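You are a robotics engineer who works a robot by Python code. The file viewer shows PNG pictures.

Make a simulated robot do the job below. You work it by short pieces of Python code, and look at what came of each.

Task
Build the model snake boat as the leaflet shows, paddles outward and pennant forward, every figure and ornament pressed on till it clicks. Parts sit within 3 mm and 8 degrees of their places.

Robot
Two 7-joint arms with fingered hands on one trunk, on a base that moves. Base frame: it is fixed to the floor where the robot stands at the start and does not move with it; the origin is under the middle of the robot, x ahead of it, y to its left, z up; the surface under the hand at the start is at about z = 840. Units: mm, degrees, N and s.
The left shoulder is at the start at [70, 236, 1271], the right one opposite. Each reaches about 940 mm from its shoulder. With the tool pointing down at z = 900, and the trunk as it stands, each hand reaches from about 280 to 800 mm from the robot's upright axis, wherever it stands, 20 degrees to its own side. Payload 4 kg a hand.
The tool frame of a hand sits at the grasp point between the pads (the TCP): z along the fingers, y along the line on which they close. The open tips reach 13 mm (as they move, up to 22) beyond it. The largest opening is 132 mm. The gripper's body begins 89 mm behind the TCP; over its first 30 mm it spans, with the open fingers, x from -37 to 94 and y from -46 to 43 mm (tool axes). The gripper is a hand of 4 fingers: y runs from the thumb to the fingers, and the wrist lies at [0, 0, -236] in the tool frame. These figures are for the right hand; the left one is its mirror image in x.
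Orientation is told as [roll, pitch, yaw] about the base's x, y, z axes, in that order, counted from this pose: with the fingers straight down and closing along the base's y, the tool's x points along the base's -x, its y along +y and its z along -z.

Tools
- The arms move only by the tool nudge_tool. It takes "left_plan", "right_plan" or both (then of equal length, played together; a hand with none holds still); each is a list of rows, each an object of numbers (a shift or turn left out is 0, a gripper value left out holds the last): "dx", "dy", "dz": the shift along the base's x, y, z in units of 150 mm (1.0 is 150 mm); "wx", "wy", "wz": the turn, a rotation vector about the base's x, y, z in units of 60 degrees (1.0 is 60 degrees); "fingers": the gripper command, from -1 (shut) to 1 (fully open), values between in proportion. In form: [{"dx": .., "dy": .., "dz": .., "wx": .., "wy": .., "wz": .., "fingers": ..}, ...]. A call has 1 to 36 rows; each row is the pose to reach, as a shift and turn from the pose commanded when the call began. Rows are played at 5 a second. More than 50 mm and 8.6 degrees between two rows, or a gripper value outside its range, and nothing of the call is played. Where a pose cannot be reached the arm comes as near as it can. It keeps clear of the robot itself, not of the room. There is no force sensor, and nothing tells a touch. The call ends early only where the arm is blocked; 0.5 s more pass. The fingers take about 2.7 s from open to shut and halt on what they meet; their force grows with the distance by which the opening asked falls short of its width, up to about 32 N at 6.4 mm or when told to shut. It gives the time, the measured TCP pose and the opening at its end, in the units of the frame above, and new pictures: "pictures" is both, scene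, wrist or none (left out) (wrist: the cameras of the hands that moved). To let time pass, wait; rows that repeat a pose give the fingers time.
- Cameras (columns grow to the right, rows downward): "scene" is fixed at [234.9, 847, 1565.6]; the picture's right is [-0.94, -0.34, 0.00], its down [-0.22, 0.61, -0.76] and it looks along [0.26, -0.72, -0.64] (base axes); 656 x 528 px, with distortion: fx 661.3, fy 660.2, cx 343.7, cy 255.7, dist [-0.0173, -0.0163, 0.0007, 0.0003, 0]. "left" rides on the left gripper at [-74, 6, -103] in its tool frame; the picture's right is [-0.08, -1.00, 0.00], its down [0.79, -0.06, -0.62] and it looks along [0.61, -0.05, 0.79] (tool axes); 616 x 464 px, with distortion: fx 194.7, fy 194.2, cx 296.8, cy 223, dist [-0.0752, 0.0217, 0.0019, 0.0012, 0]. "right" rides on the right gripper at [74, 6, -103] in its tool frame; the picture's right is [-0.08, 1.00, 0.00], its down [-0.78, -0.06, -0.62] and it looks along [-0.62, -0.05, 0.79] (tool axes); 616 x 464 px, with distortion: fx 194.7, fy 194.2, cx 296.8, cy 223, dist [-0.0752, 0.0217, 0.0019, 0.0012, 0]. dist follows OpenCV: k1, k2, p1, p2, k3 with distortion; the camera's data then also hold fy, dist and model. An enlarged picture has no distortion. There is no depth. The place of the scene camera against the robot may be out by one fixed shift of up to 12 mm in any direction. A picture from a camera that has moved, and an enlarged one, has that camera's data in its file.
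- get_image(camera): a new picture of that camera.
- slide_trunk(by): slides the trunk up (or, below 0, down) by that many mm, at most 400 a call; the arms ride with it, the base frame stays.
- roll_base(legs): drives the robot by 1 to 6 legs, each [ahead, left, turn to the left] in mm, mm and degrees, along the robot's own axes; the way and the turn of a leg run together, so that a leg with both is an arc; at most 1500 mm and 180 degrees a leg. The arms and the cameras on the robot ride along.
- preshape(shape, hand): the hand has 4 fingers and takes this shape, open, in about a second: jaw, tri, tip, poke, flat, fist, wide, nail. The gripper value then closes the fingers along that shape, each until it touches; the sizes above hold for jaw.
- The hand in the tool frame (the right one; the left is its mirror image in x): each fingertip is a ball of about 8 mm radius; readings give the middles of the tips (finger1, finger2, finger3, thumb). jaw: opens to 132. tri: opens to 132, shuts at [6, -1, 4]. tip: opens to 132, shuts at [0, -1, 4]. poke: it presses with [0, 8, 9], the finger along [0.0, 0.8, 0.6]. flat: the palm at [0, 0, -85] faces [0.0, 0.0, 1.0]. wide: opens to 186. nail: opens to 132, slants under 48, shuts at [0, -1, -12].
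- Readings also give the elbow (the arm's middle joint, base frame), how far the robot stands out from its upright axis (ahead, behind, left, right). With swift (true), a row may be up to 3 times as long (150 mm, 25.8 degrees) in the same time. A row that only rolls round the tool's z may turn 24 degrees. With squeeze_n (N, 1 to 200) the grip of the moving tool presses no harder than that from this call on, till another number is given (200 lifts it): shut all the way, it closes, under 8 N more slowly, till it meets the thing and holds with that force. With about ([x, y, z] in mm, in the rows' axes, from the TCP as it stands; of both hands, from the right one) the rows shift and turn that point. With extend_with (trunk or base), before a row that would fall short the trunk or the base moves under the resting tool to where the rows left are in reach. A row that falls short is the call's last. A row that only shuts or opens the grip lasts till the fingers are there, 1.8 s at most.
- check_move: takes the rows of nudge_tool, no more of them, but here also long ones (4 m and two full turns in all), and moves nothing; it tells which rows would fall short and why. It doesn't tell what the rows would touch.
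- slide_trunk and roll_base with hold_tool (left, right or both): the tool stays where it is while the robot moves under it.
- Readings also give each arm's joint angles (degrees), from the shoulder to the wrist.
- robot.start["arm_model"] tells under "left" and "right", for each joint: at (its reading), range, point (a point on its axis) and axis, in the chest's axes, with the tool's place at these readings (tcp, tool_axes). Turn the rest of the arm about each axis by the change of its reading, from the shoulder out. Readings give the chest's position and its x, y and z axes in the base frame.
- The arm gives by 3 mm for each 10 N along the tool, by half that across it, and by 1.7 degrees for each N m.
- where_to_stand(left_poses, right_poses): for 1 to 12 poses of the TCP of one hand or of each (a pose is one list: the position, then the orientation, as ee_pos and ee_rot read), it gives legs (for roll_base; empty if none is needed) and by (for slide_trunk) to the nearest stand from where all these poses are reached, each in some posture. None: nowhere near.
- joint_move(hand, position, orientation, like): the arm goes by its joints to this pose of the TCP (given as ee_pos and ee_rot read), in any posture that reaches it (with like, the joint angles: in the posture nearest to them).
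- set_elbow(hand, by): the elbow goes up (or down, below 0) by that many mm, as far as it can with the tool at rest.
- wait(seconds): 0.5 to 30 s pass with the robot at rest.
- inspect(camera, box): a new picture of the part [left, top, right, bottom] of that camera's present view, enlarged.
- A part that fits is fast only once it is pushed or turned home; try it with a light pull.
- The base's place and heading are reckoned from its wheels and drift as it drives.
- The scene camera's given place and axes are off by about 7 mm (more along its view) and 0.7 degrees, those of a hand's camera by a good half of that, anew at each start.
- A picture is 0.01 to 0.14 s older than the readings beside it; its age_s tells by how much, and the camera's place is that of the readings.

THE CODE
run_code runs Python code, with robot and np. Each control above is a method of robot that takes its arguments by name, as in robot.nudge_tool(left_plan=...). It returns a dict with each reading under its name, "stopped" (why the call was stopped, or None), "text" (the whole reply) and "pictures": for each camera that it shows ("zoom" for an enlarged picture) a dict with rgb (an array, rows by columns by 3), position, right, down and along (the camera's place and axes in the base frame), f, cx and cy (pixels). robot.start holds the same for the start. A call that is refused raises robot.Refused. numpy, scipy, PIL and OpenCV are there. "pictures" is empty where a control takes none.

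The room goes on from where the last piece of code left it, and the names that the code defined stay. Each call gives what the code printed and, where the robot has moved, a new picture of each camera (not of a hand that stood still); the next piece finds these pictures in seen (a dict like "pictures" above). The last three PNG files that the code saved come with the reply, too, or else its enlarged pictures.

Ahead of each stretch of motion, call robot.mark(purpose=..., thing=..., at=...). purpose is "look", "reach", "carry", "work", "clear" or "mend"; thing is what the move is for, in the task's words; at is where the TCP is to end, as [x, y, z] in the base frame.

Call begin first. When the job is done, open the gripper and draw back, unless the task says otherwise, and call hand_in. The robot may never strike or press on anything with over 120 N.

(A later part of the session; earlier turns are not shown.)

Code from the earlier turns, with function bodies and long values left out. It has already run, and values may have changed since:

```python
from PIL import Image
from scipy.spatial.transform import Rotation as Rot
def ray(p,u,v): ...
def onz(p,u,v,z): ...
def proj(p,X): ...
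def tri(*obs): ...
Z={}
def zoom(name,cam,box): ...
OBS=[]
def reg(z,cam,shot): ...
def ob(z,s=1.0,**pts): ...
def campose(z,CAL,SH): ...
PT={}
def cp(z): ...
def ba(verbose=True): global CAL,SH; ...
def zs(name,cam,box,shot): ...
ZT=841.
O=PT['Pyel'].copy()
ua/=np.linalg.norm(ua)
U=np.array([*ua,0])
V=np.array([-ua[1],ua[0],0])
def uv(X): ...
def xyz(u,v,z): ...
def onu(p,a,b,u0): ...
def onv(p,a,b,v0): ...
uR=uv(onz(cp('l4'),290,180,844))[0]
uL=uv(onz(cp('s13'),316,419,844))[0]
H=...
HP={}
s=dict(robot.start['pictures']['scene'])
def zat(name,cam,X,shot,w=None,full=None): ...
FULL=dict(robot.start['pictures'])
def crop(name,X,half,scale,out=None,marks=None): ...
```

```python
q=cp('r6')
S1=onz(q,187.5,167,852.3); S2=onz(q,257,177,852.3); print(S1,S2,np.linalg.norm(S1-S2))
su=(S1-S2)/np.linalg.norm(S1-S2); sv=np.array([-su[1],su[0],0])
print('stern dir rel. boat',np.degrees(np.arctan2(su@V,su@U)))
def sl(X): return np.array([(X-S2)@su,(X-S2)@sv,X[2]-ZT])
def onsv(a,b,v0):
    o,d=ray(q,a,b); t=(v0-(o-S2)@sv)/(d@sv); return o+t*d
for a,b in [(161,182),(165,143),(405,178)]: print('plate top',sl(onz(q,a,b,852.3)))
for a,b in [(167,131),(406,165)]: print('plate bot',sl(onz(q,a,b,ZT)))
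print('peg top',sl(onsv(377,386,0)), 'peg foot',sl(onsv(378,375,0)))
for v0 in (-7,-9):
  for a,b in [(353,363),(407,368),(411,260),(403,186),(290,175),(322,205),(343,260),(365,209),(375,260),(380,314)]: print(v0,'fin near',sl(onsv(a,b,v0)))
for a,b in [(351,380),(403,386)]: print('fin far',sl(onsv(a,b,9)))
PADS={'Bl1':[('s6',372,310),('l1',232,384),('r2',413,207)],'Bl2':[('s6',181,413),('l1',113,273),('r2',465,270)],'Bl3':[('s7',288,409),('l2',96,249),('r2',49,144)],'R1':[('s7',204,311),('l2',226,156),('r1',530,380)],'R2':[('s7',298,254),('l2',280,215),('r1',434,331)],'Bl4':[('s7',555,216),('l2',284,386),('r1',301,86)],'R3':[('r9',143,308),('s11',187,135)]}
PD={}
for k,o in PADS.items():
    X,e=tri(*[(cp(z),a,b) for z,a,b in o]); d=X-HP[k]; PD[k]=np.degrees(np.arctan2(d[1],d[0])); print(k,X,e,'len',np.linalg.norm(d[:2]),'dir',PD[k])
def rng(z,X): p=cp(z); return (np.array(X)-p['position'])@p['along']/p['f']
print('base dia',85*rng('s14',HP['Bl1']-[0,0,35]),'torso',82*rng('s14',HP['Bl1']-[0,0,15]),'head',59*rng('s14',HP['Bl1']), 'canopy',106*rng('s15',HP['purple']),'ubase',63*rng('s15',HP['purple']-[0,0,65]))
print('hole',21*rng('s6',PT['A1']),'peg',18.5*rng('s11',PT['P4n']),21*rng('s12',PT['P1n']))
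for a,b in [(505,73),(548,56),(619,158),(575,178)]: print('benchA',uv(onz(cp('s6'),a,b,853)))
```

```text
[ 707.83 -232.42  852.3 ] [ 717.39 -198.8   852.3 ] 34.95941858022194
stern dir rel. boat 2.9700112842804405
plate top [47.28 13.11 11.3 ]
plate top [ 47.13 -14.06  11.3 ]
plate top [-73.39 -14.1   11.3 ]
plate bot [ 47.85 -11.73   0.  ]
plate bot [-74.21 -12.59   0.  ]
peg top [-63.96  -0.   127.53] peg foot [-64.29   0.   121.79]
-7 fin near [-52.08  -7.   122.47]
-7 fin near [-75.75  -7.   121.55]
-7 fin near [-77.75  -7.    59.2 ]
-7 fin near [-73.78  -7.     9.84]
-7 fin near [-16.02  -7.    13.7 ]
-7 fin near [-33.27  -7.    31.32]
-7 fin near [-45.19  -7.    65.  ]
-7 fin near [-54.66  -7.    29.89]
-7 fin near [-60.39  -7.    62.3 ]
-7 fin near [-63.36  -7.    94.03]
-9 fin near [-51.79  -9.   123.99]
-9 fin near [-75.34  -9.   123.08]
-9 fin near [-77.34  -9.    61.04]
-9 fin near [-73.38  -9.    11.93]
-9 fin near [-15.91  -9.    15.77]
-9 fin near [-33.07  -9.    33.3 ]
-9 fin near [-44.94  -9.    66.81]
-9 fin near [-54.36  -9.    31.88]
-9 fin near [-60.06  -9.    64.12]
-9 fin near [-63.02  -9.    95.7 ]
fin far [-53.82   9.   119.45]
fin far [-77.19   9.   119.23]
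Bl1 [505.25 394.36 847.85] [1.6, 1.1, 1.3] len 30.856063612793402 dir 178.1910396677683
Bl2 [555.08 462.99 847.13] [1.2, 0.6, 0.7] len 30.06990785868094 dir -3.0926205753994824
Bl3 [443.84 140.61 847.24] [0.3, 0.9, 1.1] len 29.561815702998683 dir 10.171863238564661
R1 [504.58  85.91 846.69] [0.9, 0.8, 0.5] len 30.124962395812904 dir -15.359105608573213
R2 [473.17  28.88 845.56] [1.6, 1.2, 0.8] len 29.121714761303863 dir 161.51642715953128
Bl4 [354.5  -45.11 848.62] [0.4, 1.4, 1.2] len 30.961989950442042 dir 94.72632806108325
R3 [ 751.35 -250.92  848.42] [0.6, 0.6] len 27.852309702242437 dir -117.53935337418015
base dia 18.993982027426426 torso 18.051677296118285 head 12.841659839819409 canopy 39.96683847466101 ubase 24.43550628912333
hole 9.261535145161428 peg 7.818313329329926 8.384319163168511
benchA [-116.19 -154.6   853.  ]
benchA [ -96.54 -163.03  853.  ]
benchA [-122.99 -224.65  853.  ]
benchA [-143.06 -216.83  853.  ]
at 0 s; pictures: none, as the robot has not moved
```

```python
AM=robot.start['arm_model']
R0=np.diag([-1.,1,-1])
def Rtool(psi,tilt=None):
    R=Rot.from_euler('z',psi,degrees=True).as_matrix()@R0
    return R
def Rread(e): return Rot.from_euler('xyz',e,degrees=True).as_matrix()@R0
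def fk(h,q,full=False):
    m=AM[h]; R=np.eye(3); t=np.zeros(3); pts=[]; axs=[]
    for i in range(7):
        a=np.array(m['axis'][i],float); a/=np.linalg.norm(a); p=np.array(m['point'][i],float)
        pts.append(R@p+t); axs.append(R@a)
        Ri=Rot.from_rotvec(a*np.radians(q[i]-m['at'][i])).as_matrix()
        t=R@(p-Ri@p)+t; R=R@Ri
    P=R@np.array(m['tcp'])+t; Rt=R@np.array(m['tool_axes']).T
    return (P,Rt,np.array(pts),np.array(axs)) if full else (P,Rt)
def ik(h,P,R,q0,it=60,margin=3):
    rg=np.array(AM[h]['range']); q=np.array(q0,float); lo=rg[:,0]+margin; hi=rg[:,1]-margin
    for i in range(it):
        p,Rt,pts,axs=fk(h,q,True)
        e=np.concatenate([P-p,300*Rot.from_matrix(R@Rt.T).as_rotvec()])
        if np.linalg.norm(e)<0.3: break
        J=np.vstack([np.cross(axs,p-pts).T,300*axs.T])
        w=np.ones(7)
        for _ in range(3):
            Jw=J*w; dq=w*(Jw.T@np.linalg.solve(Jw@Jw.T+200*np.eye(6),e)); dq=np.degrees(dq)
            bad=((q<=lo+1e-6)&(dq<0))|((q>=hi-1e-6)&(dq>0))
            if not bad.any(): break
            w[bad]=0
        dq*=min(1,15/max(1e-9,abs(dq).max())); q=np.clip(q+dq,lo,hi)
    return q,np.linalg.norm(e)
def tochest(P,R,stand):
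    x,y,hd,zc=stand; Rz=Rot.from_euler('z',hd,degrees=True).as_matrix()
    return Rz.T@(np.array(P)-[x,y,zc])-[3.7,1.7,0], Rz.T@R
QS={h:np.array(robot.start[h+'_joint angles']) for h in ['left','right']}
PL=[('stern pick',xyz(190,195,935),254),('stern put',xyz(-290,0,1020),251),('A',xyz(-119,-189,850),138),('B',xyz(-20,-89,850),246),('b1',xyz(-155,0,930),161),('Bl2',xyz(-315,-198,865),177),('Bl1',xyz(-251,-165,865),-2),('R1',xyz(52,-125,865),-15),('R2',xyz(114,-77,865),161),('fin',xyz(320,-100,855),200),('finput',xyz(-292,0,1060),200),('W',xyz(-229,0,960),251)]
PR=[('C',xyz(187,-172,850),-25),('D',xyz(259,-115,850),-11),('b3',xyz(100,0,930),-19),('Bl3',xyz(33,-196,865),10),('Bl4',xyz(251,-183,865),95),('R3',xyz(262,251,865),62),('R4',xyz(883,29,865),80),('Y',xyz(0,0,950),-19),('pur',xyz(672,23,910),-19),('pen',xyz(131,100,860),60)]
def lists(PP): return [[*map(float,P),0,0,float((a+180)%360-180)] for n,P,a in PP]
r=robot.where_to_stand(left_poses=lists(PL),right_poses=lists(PR)); print(r['text'])
rng_=np.random.default_rng(0)
def best(h,P,a,stand):
    Pc,Rc=tochest(P,Rtool(a),stand); out=None
    for k in range(4):
        q0=QS[h].copy(); q0[6]=[0,90,-90,0][k]
        if k==3: q0=np.array([40,40,-40 if h=='right' else 40,90,0,0,0.])
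        q,e=ik(h,Pc,Rc,q0)
        if out is None or e<out[1]: out=(q,e)
        if e<1: break
    return out
for u0,v0,hd,zc in [(230,-430,-19,1271),(230,-430,-19,1171),(230,-450,-19,1171)]:
    B=xyz(u0,v0,0); st=(B[0],B[1],hd,zc); print(st)
    for h,PP in (('left',PL),('right',PR)):
        for n,P,a in PP:
            q,e=best(h,P,a,st); print('  ',h,n,q.round(0),round(e,1))
zs('l5','left',[300,150,616,464],'l0')
```

```text
legs: [[300.0, 0.0, 0.0], [0.0, 0.0, -15.0]]
by: 100.0
(np.float64(129.77251150556685), np.float64(23.992377651200655), -19, 1271)
   left stern pick [  39.  -13.  -13.   73.   -5. -112.   26.] 27.9
   left stern put [-23. 111.  15. 103. -77.  17. 112.] 0.0
   left A [-16.  81. -10. 141. -81. -24.  26.] 10.4
   left B [-63. 142.  26. 134. -41. -12. 164.] 0.1
   left b1 [-43. 124.  20. 119. -54.   9.  50.] 0.1
   left Bl2 [ 20. 115. -65. 123. -42.  -1.  30.] 0.2
   left Bl1 [  -6.  116.  -40.  129.  -39.   -5. -135.] 0.0
   left R1 [-63. 144.  34. 141. -44. -12. -88.] 31.8
   left R2 [  84.   32. -103.  128.  -80.  -14.   95.] 0.3
   left fin [  83.   -5. -103.  104.  -79.   -9.  148.] 0.2
   left finput [-16. 117.   9. 103. -76.  23.  61.] 0.1
   left W [-36. 113.  21. 111. -68.  11. 124.] 0.2
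   right C [  90.   -6. -112.  121.  -71.  -11.  131.] 0.0
   right D [  90.   11. -113.  124.  -70.  -12.  103.] 0.1
   right b3 [  98.  -10. -105.   86.  -74.   10.   96.] 0.0
   right Bl3 [  79.  -20. -100.   99.  -81.  -11.   89.] 27.8
   right Bl4 [  94.    2. -115.  134.  -69.  -14.   14.] 0.2
   right R3 [  87.  -16. -140.   22.  -63.   43.  -30.] 0.1
   right R4 [ 110.   68. -144.   67.  -59.   20.  -98.] 0.0
   right Y [ 93. -20. -96.  70. -81.   5.  90.] 27.0
   right pur [ 113.   70. -128.  105.  -72.    3.   33.] 0.0
   right pen [  94.  -12. -118.   65.  -65.   15.    1.] 0.0
(np.float64(129.77251150556685), np.float64(23.992377651200655), -19, 1171)
   left stern pick [  50.  -13.  -17.   68.   11. -112.   14.] 83.6
   left stern put [-12. 121.  11. 101. -81.  30. 109.] 0.1
   left A [  1.  95. -11. 141. -81.   2.  27.] 53.3
   left B [-63. 125.  55. 141. -71.   1. 166.] 4.6
   left b1 [-27. 125.  20. 121. -64.  20.  50.] 0.0
   left Bl2 [ 36. 124. -61. 128. -59.   9.  31.] 0.0
   left Bl1 [  15.  125.  -43.  136.  -49.    8. -132.] 0.0
   left R1 [-63. 143.  59. 141. -65.   7. -78.] 30.9
   left R2 [-63. 144.  62. 139. -63.   6.  99.] 28.1
   left fin [-63. 144.  66. 141. -48.   5. 143.] 175.9
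   left finput [-10. 127.   8.  98. -81.  36.  56.] 0.0
   left W [-22. 116.  21. 111. -79.  21. 123.] 0.1
   right C [ 103.   -4. -100.  129.  -73.    3.  138.] 0.1
   right D [ 103.   13. -104.  132.  -74.    2.  110.] 0.0
   right b3 [109.  -9. -99.  88. -79.  20.  97.] 0.0
   right Bl3 [ 96. -20. -92. 106. -81.   4.  97.] 27.6
   right Bl4 [ 99.   7. -95. 141. -81.   3.  20.] 1.0
   right R3 [  99.  -12. -132.   32.  -72.   41.  -34.] 0.2
   right R4 [ 126.   70. -144.   68.  -76.   18. -104.] 0.1
   right Y [109. -20. -95.  72. -81.  20.  93.] 25.4
   right pur [ 138.   67. -142.  108.  -78.   14.   35.] 0.0
   right pen [ 104.  -10. -113.   71.  -70.   22.    3.] 0.1
(np.float64(110.84251716313588), np.float64(30.446470476341148), -19, 1171)
   left stern pick [  58.  -15.  -14.   55.   10. -112.   14.] 66.0
   left stern put [-18. 122.  16.  96. -81.  30. 108.] 0.1
   left A [-26.  96.  18. 141. -81.   2.  30.] 40.7
   left B [-49. 134.  37. 139. -56.   3. 166.] 0.0
   left b1 [-31. 127.  22. 117. -63.  22.  49.] 0.0
   left Bl2 [ 33. 121. -57. 126. -60.  10.  32.] 0.0
   left Bl1 [   9.  125.  -37.  133.  -49.    9. -131.] 0.0
   left R1 [-63. 141.  59. 141. -66.   5. -79.] 15.9
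   left R2 [-63. 144.  62. 136. -63.   7.  96.] 28.9
   left fin [-63. 144.  66. 138. -48.   6. 141.] 175.8
   left finput [-15. 128.  12.  94. -81.  36.  55.] 0.0
   left W [-27. 118.  24. 108. -77.  22. 122.] 0.0
   right C [ 102.   -2. -101.  127.  -74.    4.  134.] 0.0
   right D [ 103.   14. -104.  129.  -74.    3.  106.] 0.0
   right b3 [ 109.   -9. -100.   84.  -79.   20.   93.] 0.0
   right Bl3 [ 97. -20. -93. 103. -81.   5.  94.] 21.5
   right Bl4 [ 108.    7. -103.  139.  -70.    4.   16.] 0.0
   right R3 [  98.  -16. -144.   27.  -64.   53.  -29.] 4.7
   right R4 [ 122.   65. -144.   64.  -74.   22. -103.] 0.2
   right Y [109. -20. -96.  69. -81.  20.  90.] 28.3
   right pur [ 132.   65. -136.  104.  -79.   14.   33.] 0.0
   right pen [ 104.  -12. -114.   65.  -71.   24.   -1.] 0.2
at 0 s; pictures: scene, 031_zoom.png
```

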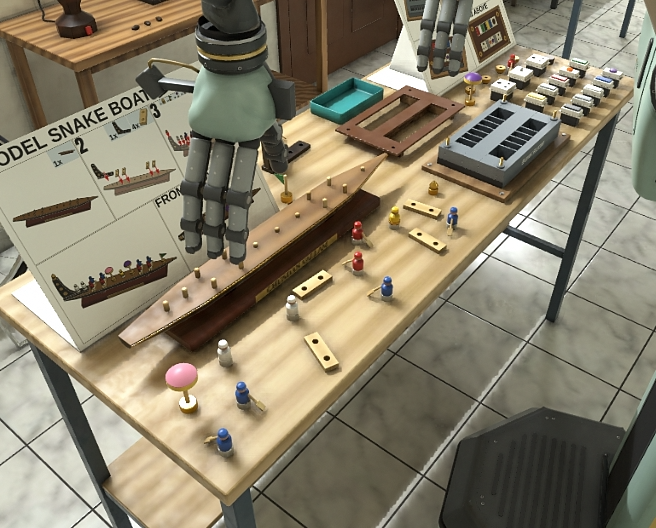

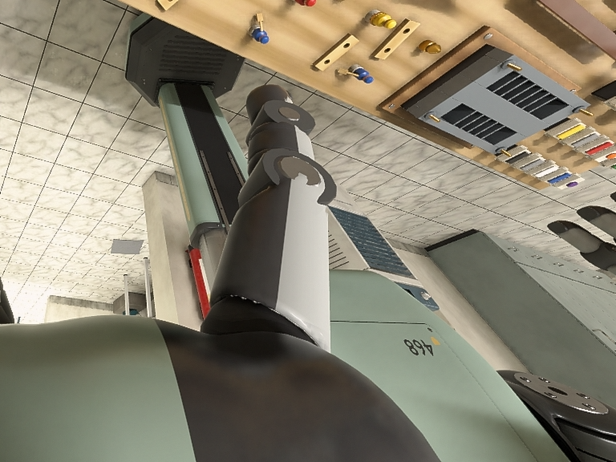

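```python
def rodb(a,th):
    K=np.array([[0,-a[2],a[1]],[a[2],0,-a[0]],[-a[1],a[0],0]])
    return np.eye(3)+np.sin(th)[:,None,None]*K+(1-np.cos(th))[:,None,None]*(K@K)
def fkb(h,Q):
    m=AM[h]; N=len(Q); R=np.tile(np.eye(3),(N,1,1)); t=np.zeros((N,3)); pts=[];axs=[]
    for i in range(7):
        a=np.array(m['axis'][i],float); a/=np.linalg.norm(a); p=np.array(m['point'][i],float)
        pts.append(R@p+t); axs.append(R@a); Ri=rodb(a,np.radians(Q[:,i]-m['at'][i]))
        t=np.einsum('nij,nj->ni',R,p-Ri@p)+t; R=R@Ri
    return R@np.array(m['tcp'])+t,R@np.array(m['tool_axes']).T,np.stack(pts,1),np.stack(axs,1)
def ikb(h,P,q0,it=70):
    rg=np.array(AM[h]['range']); N=len(P); Q=np.tile(np.array(q0,float),(N,1))
    for k in range(it):
        p,R,pts,axs=fkb(h,Q); z=R[:,:,2]
        e=np.concatenate([P-p,300*np.cross(z,[0,0,-1.])[:,:2]],1)
        J=np.concatenate([np.cross(axs,p[:,None]-pts),300*axs[:,:,:2]],2).transpose(0,2,1)[:,:,:6]
        dl=(Q-rg[:,0])[:,:6]; dh=(rg[:,1]-Q)[:,:6]
        g=(np.exp(-dl/8)-np.exp(-dh/8))*0.08*(k<it-8)
        Jp=J.transpose(0,2,1)@np.linalg.inv(J@J.transpose(0,2,1)+100*np.eye(5))
        dq=np.einsum('nij,nj->ni',Jp,e-np.einsum('nij,nj->ni',J,g))+g
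        dq=np.degrees(dq); dq*=np.minimum(1,8/np.abs(dq).max(1))[:,None]
        Q[:,:6]=np.clip(Q[:,:6]+dq,rg[:6,0]-15,rg[:6,1]+15)
    mg=np.minimum(Q-rg[:,0],rg[:,1]-Q)[:,:6].min(1); mg[np.linalg.norm(e,axis=1)>3]=-20
    return Q,mg
xs=np.arange(100,751,50); ys=np.arange(-750,201,50); zz=np.array([-650,-600,-550,-500,-450,-400,-350,-300,-250,-200])
G=np.array(np.meshgrid(xs,ys,zz,indexing='ij')).reshape(3,-1).T.astype(float)
Qr,mr=ikb('right',G,[90,20,-100,100,-70,0,90]); MR=mr.reshape(len(xs),len(ys),len(zz))
for iz in (2,5,7):
    print('z rel',zz[iz]); print('     ',' '.join('%4d'%y for y in ys))
    for ix,x in enumerate(xs): print('%4d '%x,' '.join('%4d'%m if m>-20 else '   .' for m in MR[ix,:,iz]))
```

```text
z rel -550
      -750 -700 -650 -600 -550 -500 -450 -400 -350 -300 -250 -200 -150 -100  -50    0   50  100  150  200
 100    16   15   17   18   19   20   19   14   10    7    6    8   10   10   10    9    4    0   -3   -7
 150    20   20   21   22   22   23   20   15   12    9    9   10   12   15   15   14    9    4    0   -4
 200    23   24   24   25   26   26   23   19   15   13   12   13   15   18   18   17   13    7    2   -2
 250    26   26   27   28   28   28   28   23   20   18   17   17   19   21   20   19   17   10    4    0
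 300    28   29   30   30   30   31   31   29   25   23   23   23   23   22   21   21   19   12    6    0
 350    30   31   32   32   32   32   32   32   32   30   28   26   24   23   22   22   20   13    6    0
 400    20   32   33   33   34   33   32   31   30   28   27   26   24   24   23   22   21   13    6   -2
 450     .   24   32   32   32   31   31   30   29   28   26   25   25   24   23   22   20   12    3  -11
 500     .   -8   23   30   30   30   29   28   28   27   26   25   24   24   23   22   17    8   -5    .
 550     .    .  -15   18   28   28   27   27   26   26   25   25   24   23   22   21   11   -1    .    .
 600     .    .    .    .    1   23   25   25   25   25   24   24   23   22   21   10   -2    .    .    .
 650     .    .    .    .    .    .   -4   10   22   24   23   23   22   10   -7    .    .    .    .    .
 700     .    .    .    .    .    .    .    .    .    .    .    .    .    .    .    .    .    .    .    .
 750     .    .    .    .    .    .    .    .    .    .    .    .    .    .    .    .    .    .    .    .
z rel -400
      -750 -700 -650 -600 -550 -500 -450 -400 -350 -300 -250 -200 -150 -100  -50    0   50  100  150  200
 100    18   19   18   15   14    7    0   -7  -13    .    .    .    .  -11   -4   -2   -5   -8  -12    .
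 150    16   18   18   19   17    9    1   -5  -11    .    .    .  -13   -8   -2    5    2   -2   -6  -11
 200    14   15   16   16   16   12    5   -1   -6  -10  -12  -11   -9   -4    1    8    8    3   -2   -7
 250    12   13   13   13   13   12   10    4    0   -4   -5   -5   -2    1    6   13   13    7    1   -4
 300    10   10   11   11   10   10    9    8    6    3    2    2    4    8   13   19   18   11    4   -2
 350    11   10   10    9    9    9    9   10   11   12   10   11   12   16   20   20   20   13    6    0
 400    13   11   11   10   10   10   11   12   13   15   16   17   18   19   20   20   20   14    7    0
 450    15   13   12   12   12   12   13   13   14   16   17   18   19   19   20   20   19   14    6   -2
 500    -9   15   14   13   13   14   14   15   16   16   17   18   19   19   19   19   19   12    4   -7
 550     .  -10   16   14   14   15   15   16   16   17   17   18   18   19   19   18   17    9   -2  -15
 600     .    .  -14    8   14   15   15   16   16   17   17   18   18   18   18   17   11    0  -10    .
 650     .    .    .    .   -7   13   14   15   16   16   16   16   16   16   15   10    0    .    .    .
 700     .    .    .    .    .    .  -12   -1    9   15   16   17   12    3   -8    .    .    .    .    .
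 750     .    .    .    .    .    .    .    .    .    .    .    .    .    .    .    .    .    .    .    .
z rel -300
      -750 -700 -650 -600 -550 -500 -450 -400 -350 -300 -250 -200 -150 -100  -50    0   50  100  150  200
 100    16   16   12    8    5    0   -9    .    .    .    .    .    .    .  -14   -5   -2   -6  -11    .
 150    15   16   17   15   11    1   -7    .    .    .    .    .    .    .  -11   -3    5    0   -5  -11
 200    12   14   15   16   14    5   -2  -10    .    .    .    .    .  -13   -7    0    9    5    0   -6
 250     7   11   12   13   13   10    2   -4  -10  -14    .  -14  -11   -7   -1    6   14   10    3   -3
 300    -6    2    6    7    6    4   -2   -8   -2   -4   -6   -5   -3    0    6   12   20   13    6    0
 350    -5   -8   -7   -6   -6   -8   -8   -2    3    4    3    3    5    9   14   20   21   15    8    0
 400     1   -1   -4   -5   -5   -3    0    3    7   11   13   13   15   18   20   21   21   16    8    0
 450     5    3    2    2    2    3    5    7   10   12   14   16   18   19   20   20   20   15    7   -1
 500     .    5    6    6    6    7    8   10   12   13   15   17   18   19   19   19   19   13    5   -5
 550     .    .    7    8    8    9   10   12   13   14   15   17   17   18   19   19   18   10    0  -11
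 600     .    .    .    6    9   10   11   12   13   14   15   16   17   17   17   17   13    2   -8    .
 650     .    .    .    .   -9    9   11   12   13   14   15   15   16   16   15   12    2   -7    .    .
 700     .    .    .    .    .    .  -12    0   10   12   12   13   13    8   -1  -11    .    .    .    .
 750     .    .    .    .    .    .    .    .    .    .    .    .    .    .    .    .    .    .    .    .
at 0 s; pictures: none, as the robot has not moved
```

```python
from scipy.interpolate import RegularGridInterpolator as RGI
MI=RGI((xs,ys,zz),MR,bounds_error=False,fill_value=-20)
TASK={'stern':((190,195,[945,1060]),(-290,0,[1005,1050])),'A':((-119,-189,[850,980]),(-155,0,[910,980])),'B':((-20,-89,[850,980]),(-100,0,[910,980])),
'C':((187,-172,[850,980]),(100,0,[910,980])),'D':((259,-115,[850,980]),(155,0,[910,980])),'W1':((-215,-94,[865,1000]),(-229,0,[935,1000])),'W2':((-91,-110,[865,1000]),(-193,0,[935,1000])),
'Bl1':((-251,-165,[865,1000]),(-100,18,[935,1000])),'Bl2':((-315,-198,[865,1000]),(-155,18,[935,1000])),'Bl3':((33,-196,[865,1000]),(100,18,[935,1000])),'Bl4':((251,-183,[865,1000]),(155,18,[935,1000])),
'R1':((52,-125,[865,1000]),(-155,-18,[935,1000])),'R2':((114,-77,[865,1000]),(-100,-18,[935,1000])),'R3':((262,251,[865,1000]),(100,-18,[935,1000])),'R4':((883,29,[865,1000]),(155,-18,[935,1000])),
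'Y':((188,-102,[865,1000]),(0,0,[925,1000])),'pink':((-299,-111,[905,1000]),(-50,0,[965,1030])),'pur':((672,23,[905,1000]),(50,0,[965,1030])),'pen':((131,100,[860,1000]),(229,0,[915,980])),'fin':((320,-100,[850,1000]),(-292,0,[1030,1070]))}
def marg(h,u,v,zl,st):
    P=np.array([tochest(xyz(u,v,z),np.eye(3),st)[0] for z in zl])
    if h=='left': P[:,1]*=-1
    return MI(P).min()
def evalst(st):
    out={}
    for k,(a,b) in TASK.items():
        out[k]=max((min(marg(h,*a,st),marg(h,*b,st)),h) for h in ('left','right'))
    return out
res_=[]
for u0 in (100,130,160,190,220):
  for v0 in (-340,-380,-420,-460):
    for hd in (-29,-19,-9,0):
      for zc in (1331,1371,1411):
        B=xyz(u0,v0,0); o=evalst((B[0],B[1],hd,zc)); m=sorted(v[0] for v in o.values())
        res_.append((m[0]+0.3*m[1]+0.2*m[2],u0,v0,hd,zc,o))
res_.sort(key=lambda a:-a[0])
for r_ in res_[:10]: print(np.round(r_[:5],1),' '.join('%s:%s%d'%(k,v[1][0],v[0]) for k,v in r_[5].items()))
```

```text
[   0.6  220.  -420.    -9.  1371. ] stern:l1 A:l0 B:l12 C:l12 D:l11 W1:l10 W2:l8 Bl1:l4 Bl2:l5 Bl3:r2 Bl4:l9 R1:l7 R2:l16 R3:r16 R4:r5 Y:l18 pink:l6 pur:r4 pen:r19 fin:l4
[  -0.2  220.  -420.    -9.  1411. ] stern:l-1 A:l4 B:l16 C:l15 D:l11 W1:l13 W2:l12 Bl1:l11 Bl2:l11 Bl3:r2 Bl4:l8 R1:l10 R2:l17 R3:r17 R4:r13 Y:l19 pink:l12 pur:r11 pen:r19 fin:l3
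[  -1.  220. -380.   -9. 1411.] stern:l8 A:l0 B:l10 C:l12 D:l9 W1:l12 W2:l6 Bl1:l10 Bl2:l13 Bl3:r-1 Bl4:l5 R1:l4 R2:l15 R3:r18 R4:r13 Y:l16 pink:l11 pur:r12 pen:r19 fin:l2
[  -2.8  160.  -420.   -19.  1411. ] stern:l7 A:l-3 B:l11 C:l14 D:r12 W1:l10 W2:l4 Bl1:l6 Bl2:l11 Bl3:r2 Bl4:l7 R1:l7 R2:l16 R3:r0 R4:r5 Y:l19 pink:l11 pur:r12 pen:r18 fin:l3
[  -5.6  220.  -420.    -9.  1331. ] stern:l3 A:l-4 B:l10 C:l10 D:l12 W1:l7 W2:l6 Bl1:l-1 Bl2:l2 Bl3:r3 Bl4:l9 R1:l4 R2:l15 R3:r16 R4:r0 Y:l18 pink:l1 pur:r-2 pen:r19 fin:l4
[  -6.2  220.  -340.     0.  1411. ] stern:l0 A:l0 B:l10 C:l6 D:l2 W1:l13 W2:l6 Bl1:l10 Bl2:l11 Bl3:r0 Bl4:l-2 R1:l4 R2:l15 R3:r18 R4:r17 Y:l12 pink:l12 pur:r18 pen:r12 fin:l-5
[  -6.5  220.  -380.    -9.  1371. ] stern:l7 A:l-6 B:l6 C:l8 D:l9 W1:l7 W2:l2 Bl1:l4 Bl2:l9 Bl3:r-1 Bl4:l5 R1:l0 R2:l12 R3:r17 R4:r6 Y:l14 pink:l4 pur:r5 pen:r18 fin:l2
[  -6.9  190.  -420.   -19.  1411. ] stern:l6 A:l-2 B:l10 C:l15 D:l15 W1:l11 W2:l5 Bl1:l10 Bl2:l14 Bl3:r-1 Bl4:l10 R1:l5 R2:l15 R3:r-6 R4:r14 Y:l18 pink:l12 pur:r8 pen:l19 fin:l3
[  -7.2  220.  -340.    -9.  1411. ] stern:l7 A:l-5 B:l4 C:r8 D:l6 W1:l10 W2:l0 Bl1:l9 Bl2:l14 Bl3:r-5 Bl4:l1 R1:l-1 R2:l10 R3:r17 R4:r14 Y:l13 pink:l11 pur:r12 pen:r17 fin:l0
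[  -7.5  220.  -420.   -19.  1371. ] stern:l0 A:l-5 B:l5 C:r11 D:l18 W1:l4 W2:l2 Bl1:l9 Bl2:l11 Bl3:r-4 Bl4:l11 R1:l0 R2:l11 R3:r-2 R4:r9 Y:l14 pink:l6 pur:r3 pen:l19 fin:l-1
at 0 s; pictures: none, as the robot has not moved
```

```python
for k in ('A','B','C','D','W1','W2','Bl1','Bl2','Bl3','Bl4','R1','R2','Y','fin'):
    a,b=TASK[k]; TASK[k]=((a[0],a[1],[a[2][0],940]),b)
res_=[]
for u0 in (190,220,250):
  for v0 in (-380,-400,-420,-440):
    for hd in (-19,-14,-9,-4):
      for zc in (1371,1391,1411):
        B=xyz(u0,v0,0); o=evalst((B[0],B[1],hd,zc)); m=sorted(v[0] for v in o.values())
        res_.append((m[0]+0.3*m[1]+0.2*m[2],u0,v0,hd,zc,o))
res_.sort(key=lambda a:-a[0])
for r_ in res_[:6]: print(np.round(r_[:5],1),' '.join('%s:%s%d'%(k,v[1][0],v[0]) for k,v in r_[5].items()))
CMD={h:[np.array(robot.start[h+'_ee_pos']),0.] for h in ('left','right')}
def vcheck(h,seq,st):
    rows=[]; P0,a0=CMD[h]
    for P,a in seq:
        Pc,_=tochest(P,np.eye(3),st); Pw=Pc+[3.7,1.7,1270.7]; d=(Pw-P0)/150
        rows.append(dict(dx=d[0],dy=d[1],dz=d[2],wz=(a-st[2]-a0)/60))
    r=robot.check_move(**{h+'_plan':rows}); print(h,r['text'])
_,u0,v0,hd,zc,_=res_[0]; B=xyz(u0,v0,0); st=(B[0],B[1],hd,zc); print(st)
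vcheck('left',[(xyz(0,-100,1200),80),(xyz(100,0,1150),160),(xyz(190,195,1030),254),(xyz(190,195,945),254),(xyz(190,195,1030),254),(xyz(150,0,1080),254),(xyz(-290,0,1060),251),(xyz(-290,0,1005),251),(xyz(-290,0,1060),251),(xyz(-119,-189,940),138),(xyz(-119,-189,850),138),(xyz(-119,-189,940),138),(xyz(-155,0,980),161),(xyz(-155,0,910),161)],st)
vcheck('right',[(xyz(187,-172,940),-25),(xyz(187,-172,850),-25),(xyz(187,-172,940),-25),(xyz(100,0,970),-19),(xyz(100,0,910),-19),(xyz(262,251,980),62),(xyz(262,251,865),62),(xyz(262,251,980),62),(xyz(883,29,1000),80),(xyz(883,29,865),80)],st)
```

```text
[   8.5  250.  -400.    -9.  1411. ] stern:l10 A:l9 B:l18 C:l15 D:r16 W1:l15 W2:l15 Bl1:l17 Bl2:l16 Bl3:l4 Bl4:r12 R1:l13 R2:l16 R3:r16 R4:r13 Y:l18 pink:l11 pur:r10 pen:l19 fin:l7
[   6.9  250.  -420.    -9.  1391. ] stern:l5 A:l9 B:l17 C:r17 D:r16 W1:l14 W2:l15 Bl1:l16 Bl2:l16 Bl3:l3 Bl4:l12 R1:l14 R2:l16 R3:r14 R4:r9 Y:l18 pink:l9 pur:r7 pen:l19 fin:l7
[   6.9  220.  -420.   -14.  1411. ] stern:l8 A:l7 B:l18 C:l17 D:r18 W1:l14 W2:l15 Bl1:l17 Bl2:l16 Bl3:l4 Bl4:r13 R1:l14 R2:l16 R3:r3 R4:r13 Y:l18 pink:l11 pur:r9 pen:l19 fin:l7
[   6.8  250.  -420.    -9.  1411. ] stern:l3 A:l11 B:l18 C:l17 D:r18 W1:l15 W2:l16 Bl1:l17 Bl2:l17 Bl3:l6 Bl4:r14 R1:l16 R2:l17 R3:r13 R4:r12 Y:l19 pink:l12 pur:r10 pen:l19 fin:l8
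[   6.  220. -400.   -9. 1411.] stern:l4 A:l7 B:l18 C:r16 D:r14 W1:l15 W2:l16 Bl1:l17 Bl2:l17 Bl3:l5 Bl4:r9 R1:l15 R2:l17 R3:r17 R4:r13 Y:l19 pink:l11 pur:r11 pen:r19 fin:l3
[   5.9  250.  -380.    -4.  1411. ] stern:l4 A:l9 B:l18 C:l15 D:r12 W1:l16 W2:l16 Bl1:l18 Bl2:l17 Bl3:l4 Bl4:r9 R1:l14 R2:l17 R3:r18 R4:r15 Y:l19 pink:l12 pur:r13 pen:r19 fin:l3
(np.float64(151.71341019407288), np.float64(-4.618755928941084), -9, 1411)
left left hand would fall short: row 1, 2, 3, 4, 5, 6, 7, 11, 12, 14 (row 1: joint 4 at its end (1 is at the shoulder); short by 8.0 mm and 2.0 degrees; another posture of the arm reaches the last pose; with extend_with the robot looks for a place from which the rows are in reach)
left fingertips at the last pose, as now bent (base frame): [[426.0, 261.0, 766.0], [449.0, 257.0, 766.0], [471.0, 253.0, 766.0], [475.0, 405.0, 767.0]]
right every row is in reach
right fingertips at the last pose, as now bent (base frame): [[238.0, -718.0, 721.0], [239.0, -695.0, 721.0], [239.0, -672.0, 721.0], [388.0, -698.0, 721.0]]
at 0 s; pictures: scene
```

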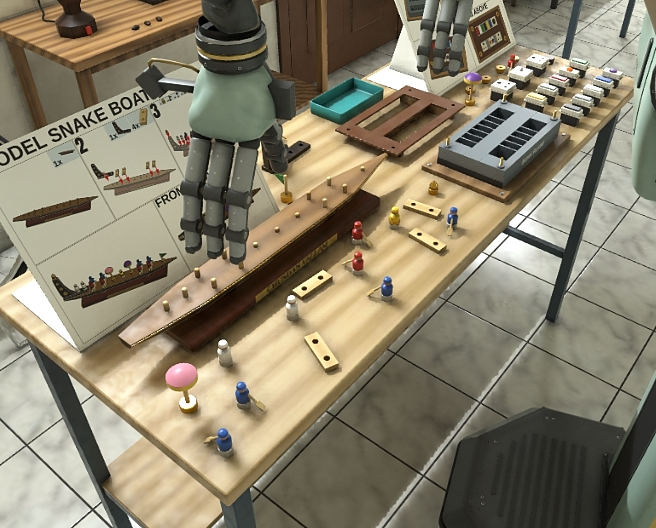

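```python
def posture(h,P,psi,st):
    Pc,Rc=tochest(P,Rtool(psi),st)
    Q,m=ikb(h,Pc[None],[90,20,-100,100,-70,0,0]); q=Q[0].copy()
    p,R=fk(h,q); a=Rot.from_matrix(Rc@R.T).as_rotvec()[2]*180/np.pi
    q[6]=(q[6]+(a if h=='left' else -a)+180)%360-180
    return q,m[0]
B=xyz(240,-405,0); ST=(B[0],B[1],-10,1406); print(ST)
for h,L in (('left',[('sp',195,195,900,254),('sp',195,195,1000,254),('sp',150,0,1030,254),('st',-286,0,960,251),('A',-119,-189,850,138),('B',-20,-89,850,246),('B',-20,-89,850,66),('b1',-155,0,910,161),('W1',-215,-94,865,200),('w',-229,0,935,251),('Bl2',-315,-198,865,177),('Bl1',-251,-165,865,-2),('Bl3',33,-196,865,190),('R1',52,-125,865,-15),('R2',114,-77,865,161),('fin',320,-100,850,120),('fin',-292,0,1035,200),('pink',-299,-111,905,161),('Y',188,-102,865,161)]),
            ('right',[('C',187,-172,850,-25),('D',259,-115,850,-11),('b3',100,0,910,-19),('b4',155,0,935,-19),('Bl4',251,-183,865,95),('R3',262,251,865,62),('R4',883,29,865,80),('R4',883,29,865,-100),('pur',672,23,905,-19),('pur',50,0,965,-19),('pen',131,100,860,0),('Y',0,0,925,-19)])):
    for n,u,v,z,a in L:
        q,m=posture(h,xyz(u,v,z),a,ST); print(h,n,a,q.round(0),round(m))
```

```text
(np.float64(150.20795802103532), np.float64(6.459764448559554), -10, 1406)
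left sp 254 [  77.  -17. -123.   31.  -63.   18.  140.] 6
left sp 254 [  91.  -10. -119.   51.  -68.   19.  148.] 13
left sp 254 [ 103.   12. -117.  113.  -63.    3. -178.] 21
left st 251 [  89.   66. -114.   91.  -65.   -1.  106.] 19
left A 138 [  64.   69. -117.  123.  -47.  -33.   11.] 21
left B 246 [  71.   43. -117.  113.  -57.  -27.  141.] 27
left B 66 [  71.   43. -117.  113.  -57.  -27.  -39.] 27
left b1 161 [  82.   55. -114.  101.  -61.  -10.   35.] 23
left W1 200 [  73.   69. -114.  105.  -52.  -16.   62.] 32
left w 251 [  85.   62. -113.   96.  -63.   -5.  115.] 21
left Bl2 177 [  70.   88. -116.  105.  -45.  -11.   19.] 31
left Bl1 -2 [  70.   81. -115.  110.  -48.  -17. -149.] 32
left Bl3 190 [  68.   38. -122.  128.  -61.  -41.  105.] 16
left R1 -15 [  73.   32. -120.  119.  -61.  -31. -102.] 23
left R2 161 [  76.   19. -120.  110.  -61.  -24.   79.] 23
left fin 120 [  67.  -14. -115.   85.  -69.  -21.   50.] 9
left fin 200 [ 105.   68. -121.   96.  -73.    4.   57.] 11
left pink 161 [  78.   80. -113.  102.  -56.   -9.   11.] 28
left Y 161 [  75.    5. -121.  107.  -63.  -23.   91.] 21
right C -25 [  70.   -2. -123.  109.  -65.  -29.  125.] 19
right D -11 [  71.   15. -122.  114.  -62.  -31.   97.] 22
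right b3 -19 [  82.   -5. -116.   85.  -64.   -5.   99.] 18
right b4 -19 [  87.    4. -117.   98.  -63.   -6.  102.] 21
right Bl4 95 [  72.    6. -126.  121.  -65.  -34.    8.] 19
right R3 62 [  74.    1. -116.   31.  -62.   13.  -35.] 22
right R4 80 [  69.   80. -116.   64.  -45.   15.  -98.] 31
right R4 -100 [  69.   80. -116.   64.  -45.   15.   82.] 31
right pur -19 [  78.   82. -113.  104.  -56.  -10.   28.] 28
right pur -19 [  89.  -12. -114.   80.  -67.    3.  102.] 11
right pen 0 [  75.   -2. -114.   62.  -63.   -3.   57.] 21
right Y -19 [  78.  -21. -110.   60.  -71.   -2.   91.] 2
at 0 s; pictures: none, as the robot has not moved
```

```python
def show(r,keys=None):
    out=[]
    for k in keys or ['stopped','time_s','left_ee_pos','left_ee_rot','left_width','left_joint angles','right_ee_pos','right_ee_rot','right_width','right_joint angles']:
        if k in r: out.append('%s: %s'%(k,np.round(r[k],1).tolist() if isinstance(r[k],(list,np.ndarray)) else r[k]))
    print(' | '.join(out))
robot.mark(purpose='reach',thing='stern piece',at=[float(a) for a in xyz(194,195,895)])
r=robot.slide_trunk(by=130); show(r)
r=robot.roll_base(legs=[[153,8,-10]]); print(r['text']); LAST=r
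```

```text
stopped: None | time_s: 2.2 | left_ee_pos: [499.5, 382.5, 1304.9] | left_ee_rot: [-0.2, 0.1, 0.0] | left_width: 131.5 | left_joint angles: [-21.1, 142.8, 21.4, 101.4, -67.2, 44.6, -138.7] | right_ee_pos: [399.6, -98.6, 1291.4] | right_ee_rot: [-0.3, 0.2, 0.0] | right_width: 131.7 | right_joint angles: [129.5, 29.9, -95.7, 122.0, -83.6, 36.5, 92.4]
time_s: 4.3
left_ee_pos: [713.9, 282.9, 1304.8]
left_ee_rot: [-0.1, 0.2, -10.0]
left_width: 131.5
left_shape: jaw
left_fingertips: [[-22.4, 73.6, 5.1], [-0.5, 73.6, 4.5], [22.7, 73.6, 4.9], [-0.6, -76.2, 3.8]]
left_joint angles: [-21.1, 142.9, 21.4, 101.4, -67.2, 44.7, -138.7]
left_elbow: [426.0, 390.0, 1655.9]
right_ee_pos: [530.7, -172.1, 1292.4]
right_ee_rot: [0.0, 0.2, -9.9]
right_width: 131.7
right_shape: jaw
right_fingertips: [[23.0, 73.8, 5.6], [0.2, 73.1, 5.2], [-23.4, 73.8, 5.4], [-0.5, -75.6, 3.7]]
right_joint angles: [129.5, 29.8, -95.6, 122.0, -83.7, 36.5, 92.5]
right_elbow: [401.8, -436.4, 1598.1]
trunk travel left (down, up): [-880.0, 60.0]
robot x, y, heading: [159.3, -3.2, -10.1]
stands out: [602.0, 288.0, 519.0, 446.0]
chest position: [160.5, -5.5, 1400.1]
chest axes: [[0.9847, -0.1741, -0.0047], [0.1741, 0.9847, -0.0006], [0.0047, -0.0002, 1.0]]
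at 4 s; pictures: scene, right, left
```

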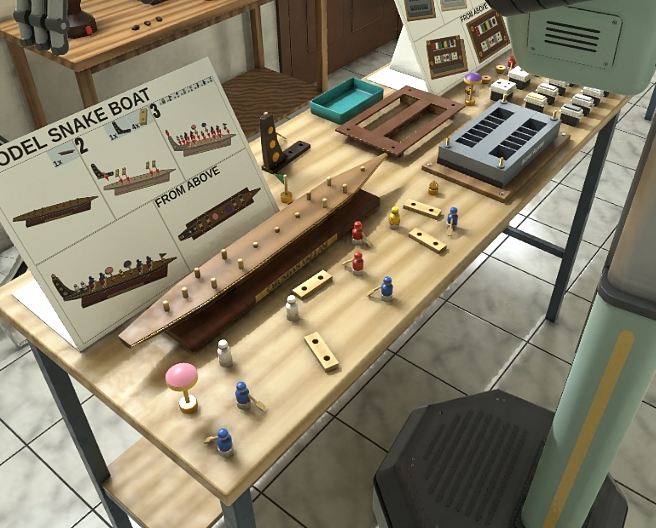

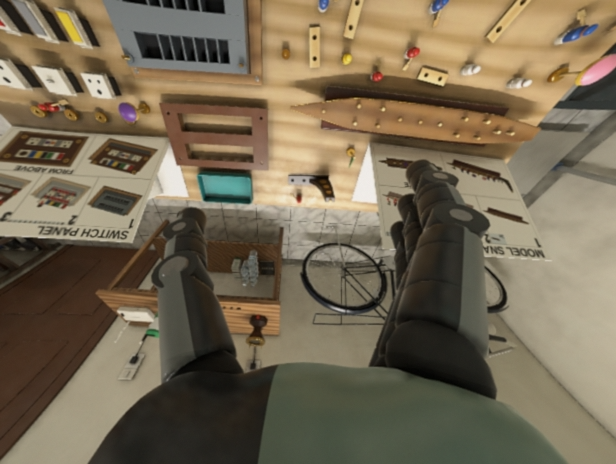

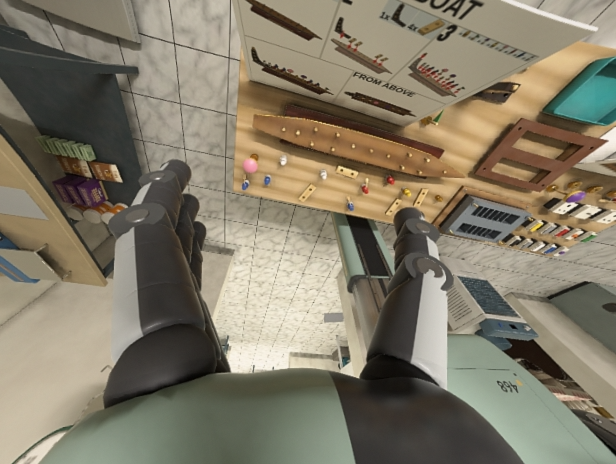

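```python
FULL=dict(seen)
zs('s20','scene',[165,160,275,250],'s0');zs('s21','scene',[135,70,245,160],'s0');zs('l20','left',[330,55,433,132],'l1')
```

```text
at 4 s; pictures: 039_zoom.png, 040_zoom.png, 041_zoom.png
```

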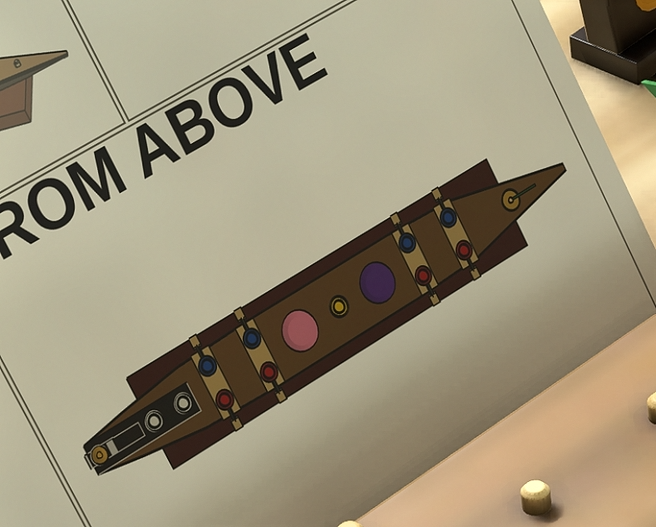

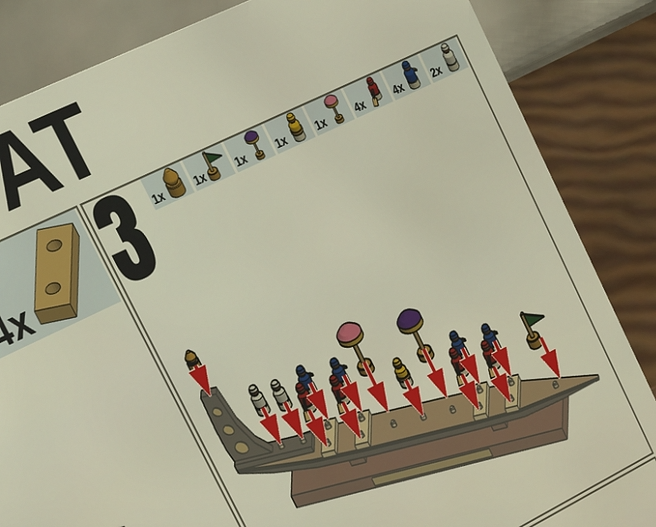

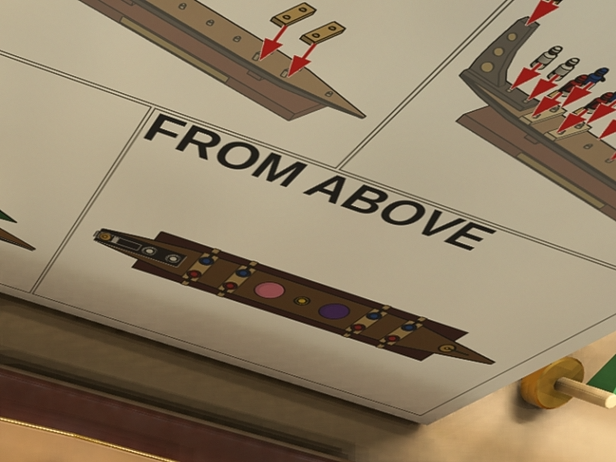

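```python
zs('s22','scene',[145,245,255,333],'s0');zs('s23','scene',[225,175,335,263],'s0');zs('s24','scene',[245,105,355,193],'s0')
```

```text
at 4 s; pictures: 042_zoom.png, 043_zoom.png, 044_zoom.png
```

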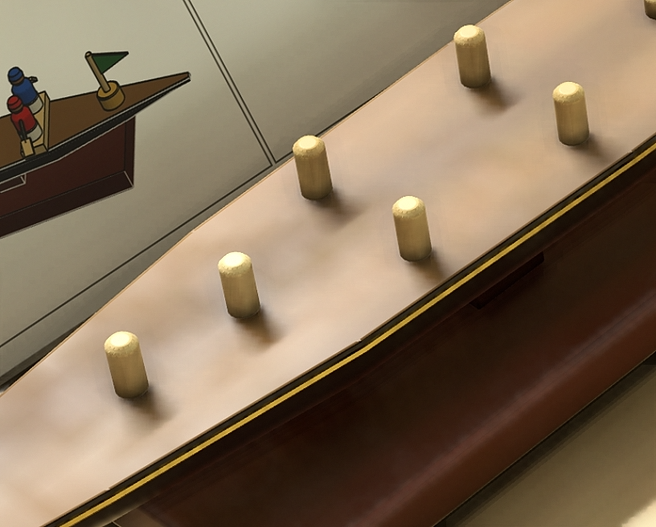

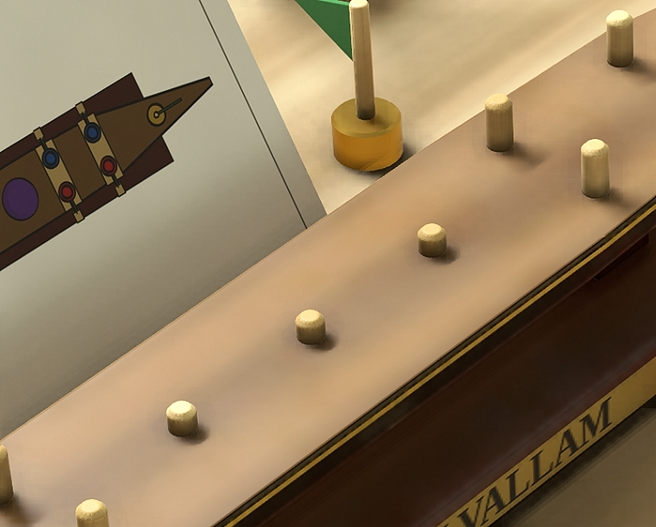

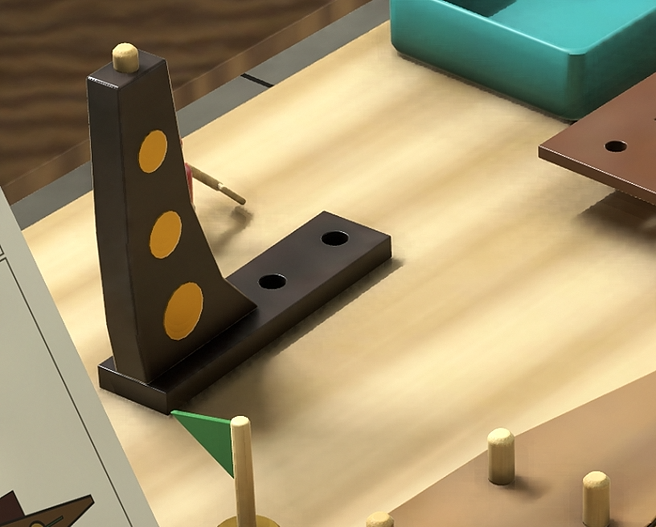

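```python
zs('r20','right',[280,55,420,160],'r1');zs('r21','right',[400,55,540,160],'r1');zs('r22','right',[270,135,373,212],'r1')
```

```text
at 4 s; pictures: 045_zoom.png, 046_zoom.png, 047_zoom.png
```

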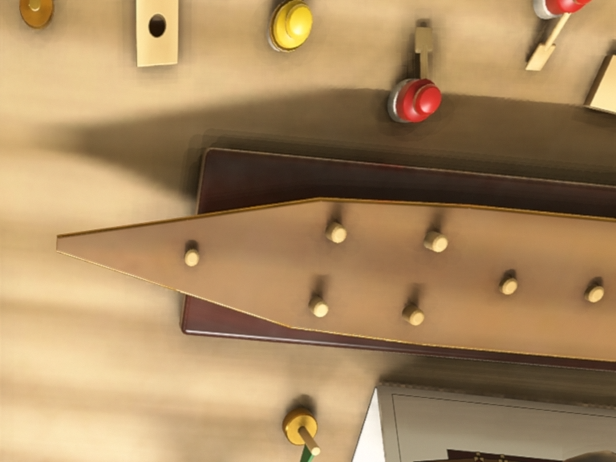

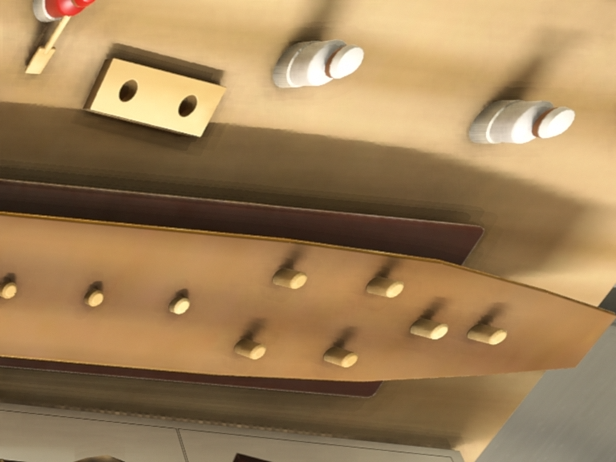

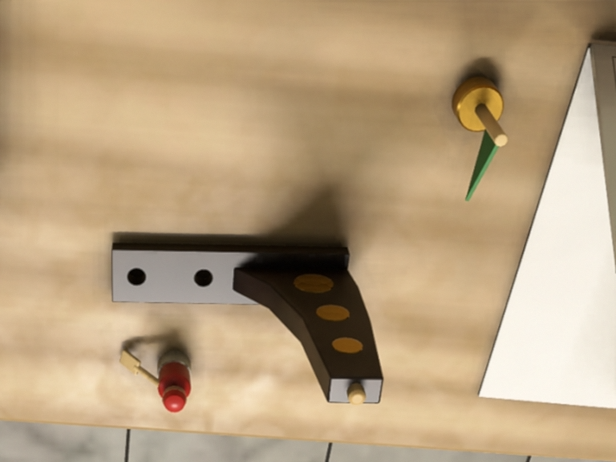

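```python
zs('l21','left',[250,115,360,198],'l1');zs('l22','left',[345,130,455,213],'l1');zs('r23','right',[20,70,150,168],'r1')
```

```text
at 4 s; pictures: 048_zoom.png, 049_zoom.png, 050_zoom.png
```

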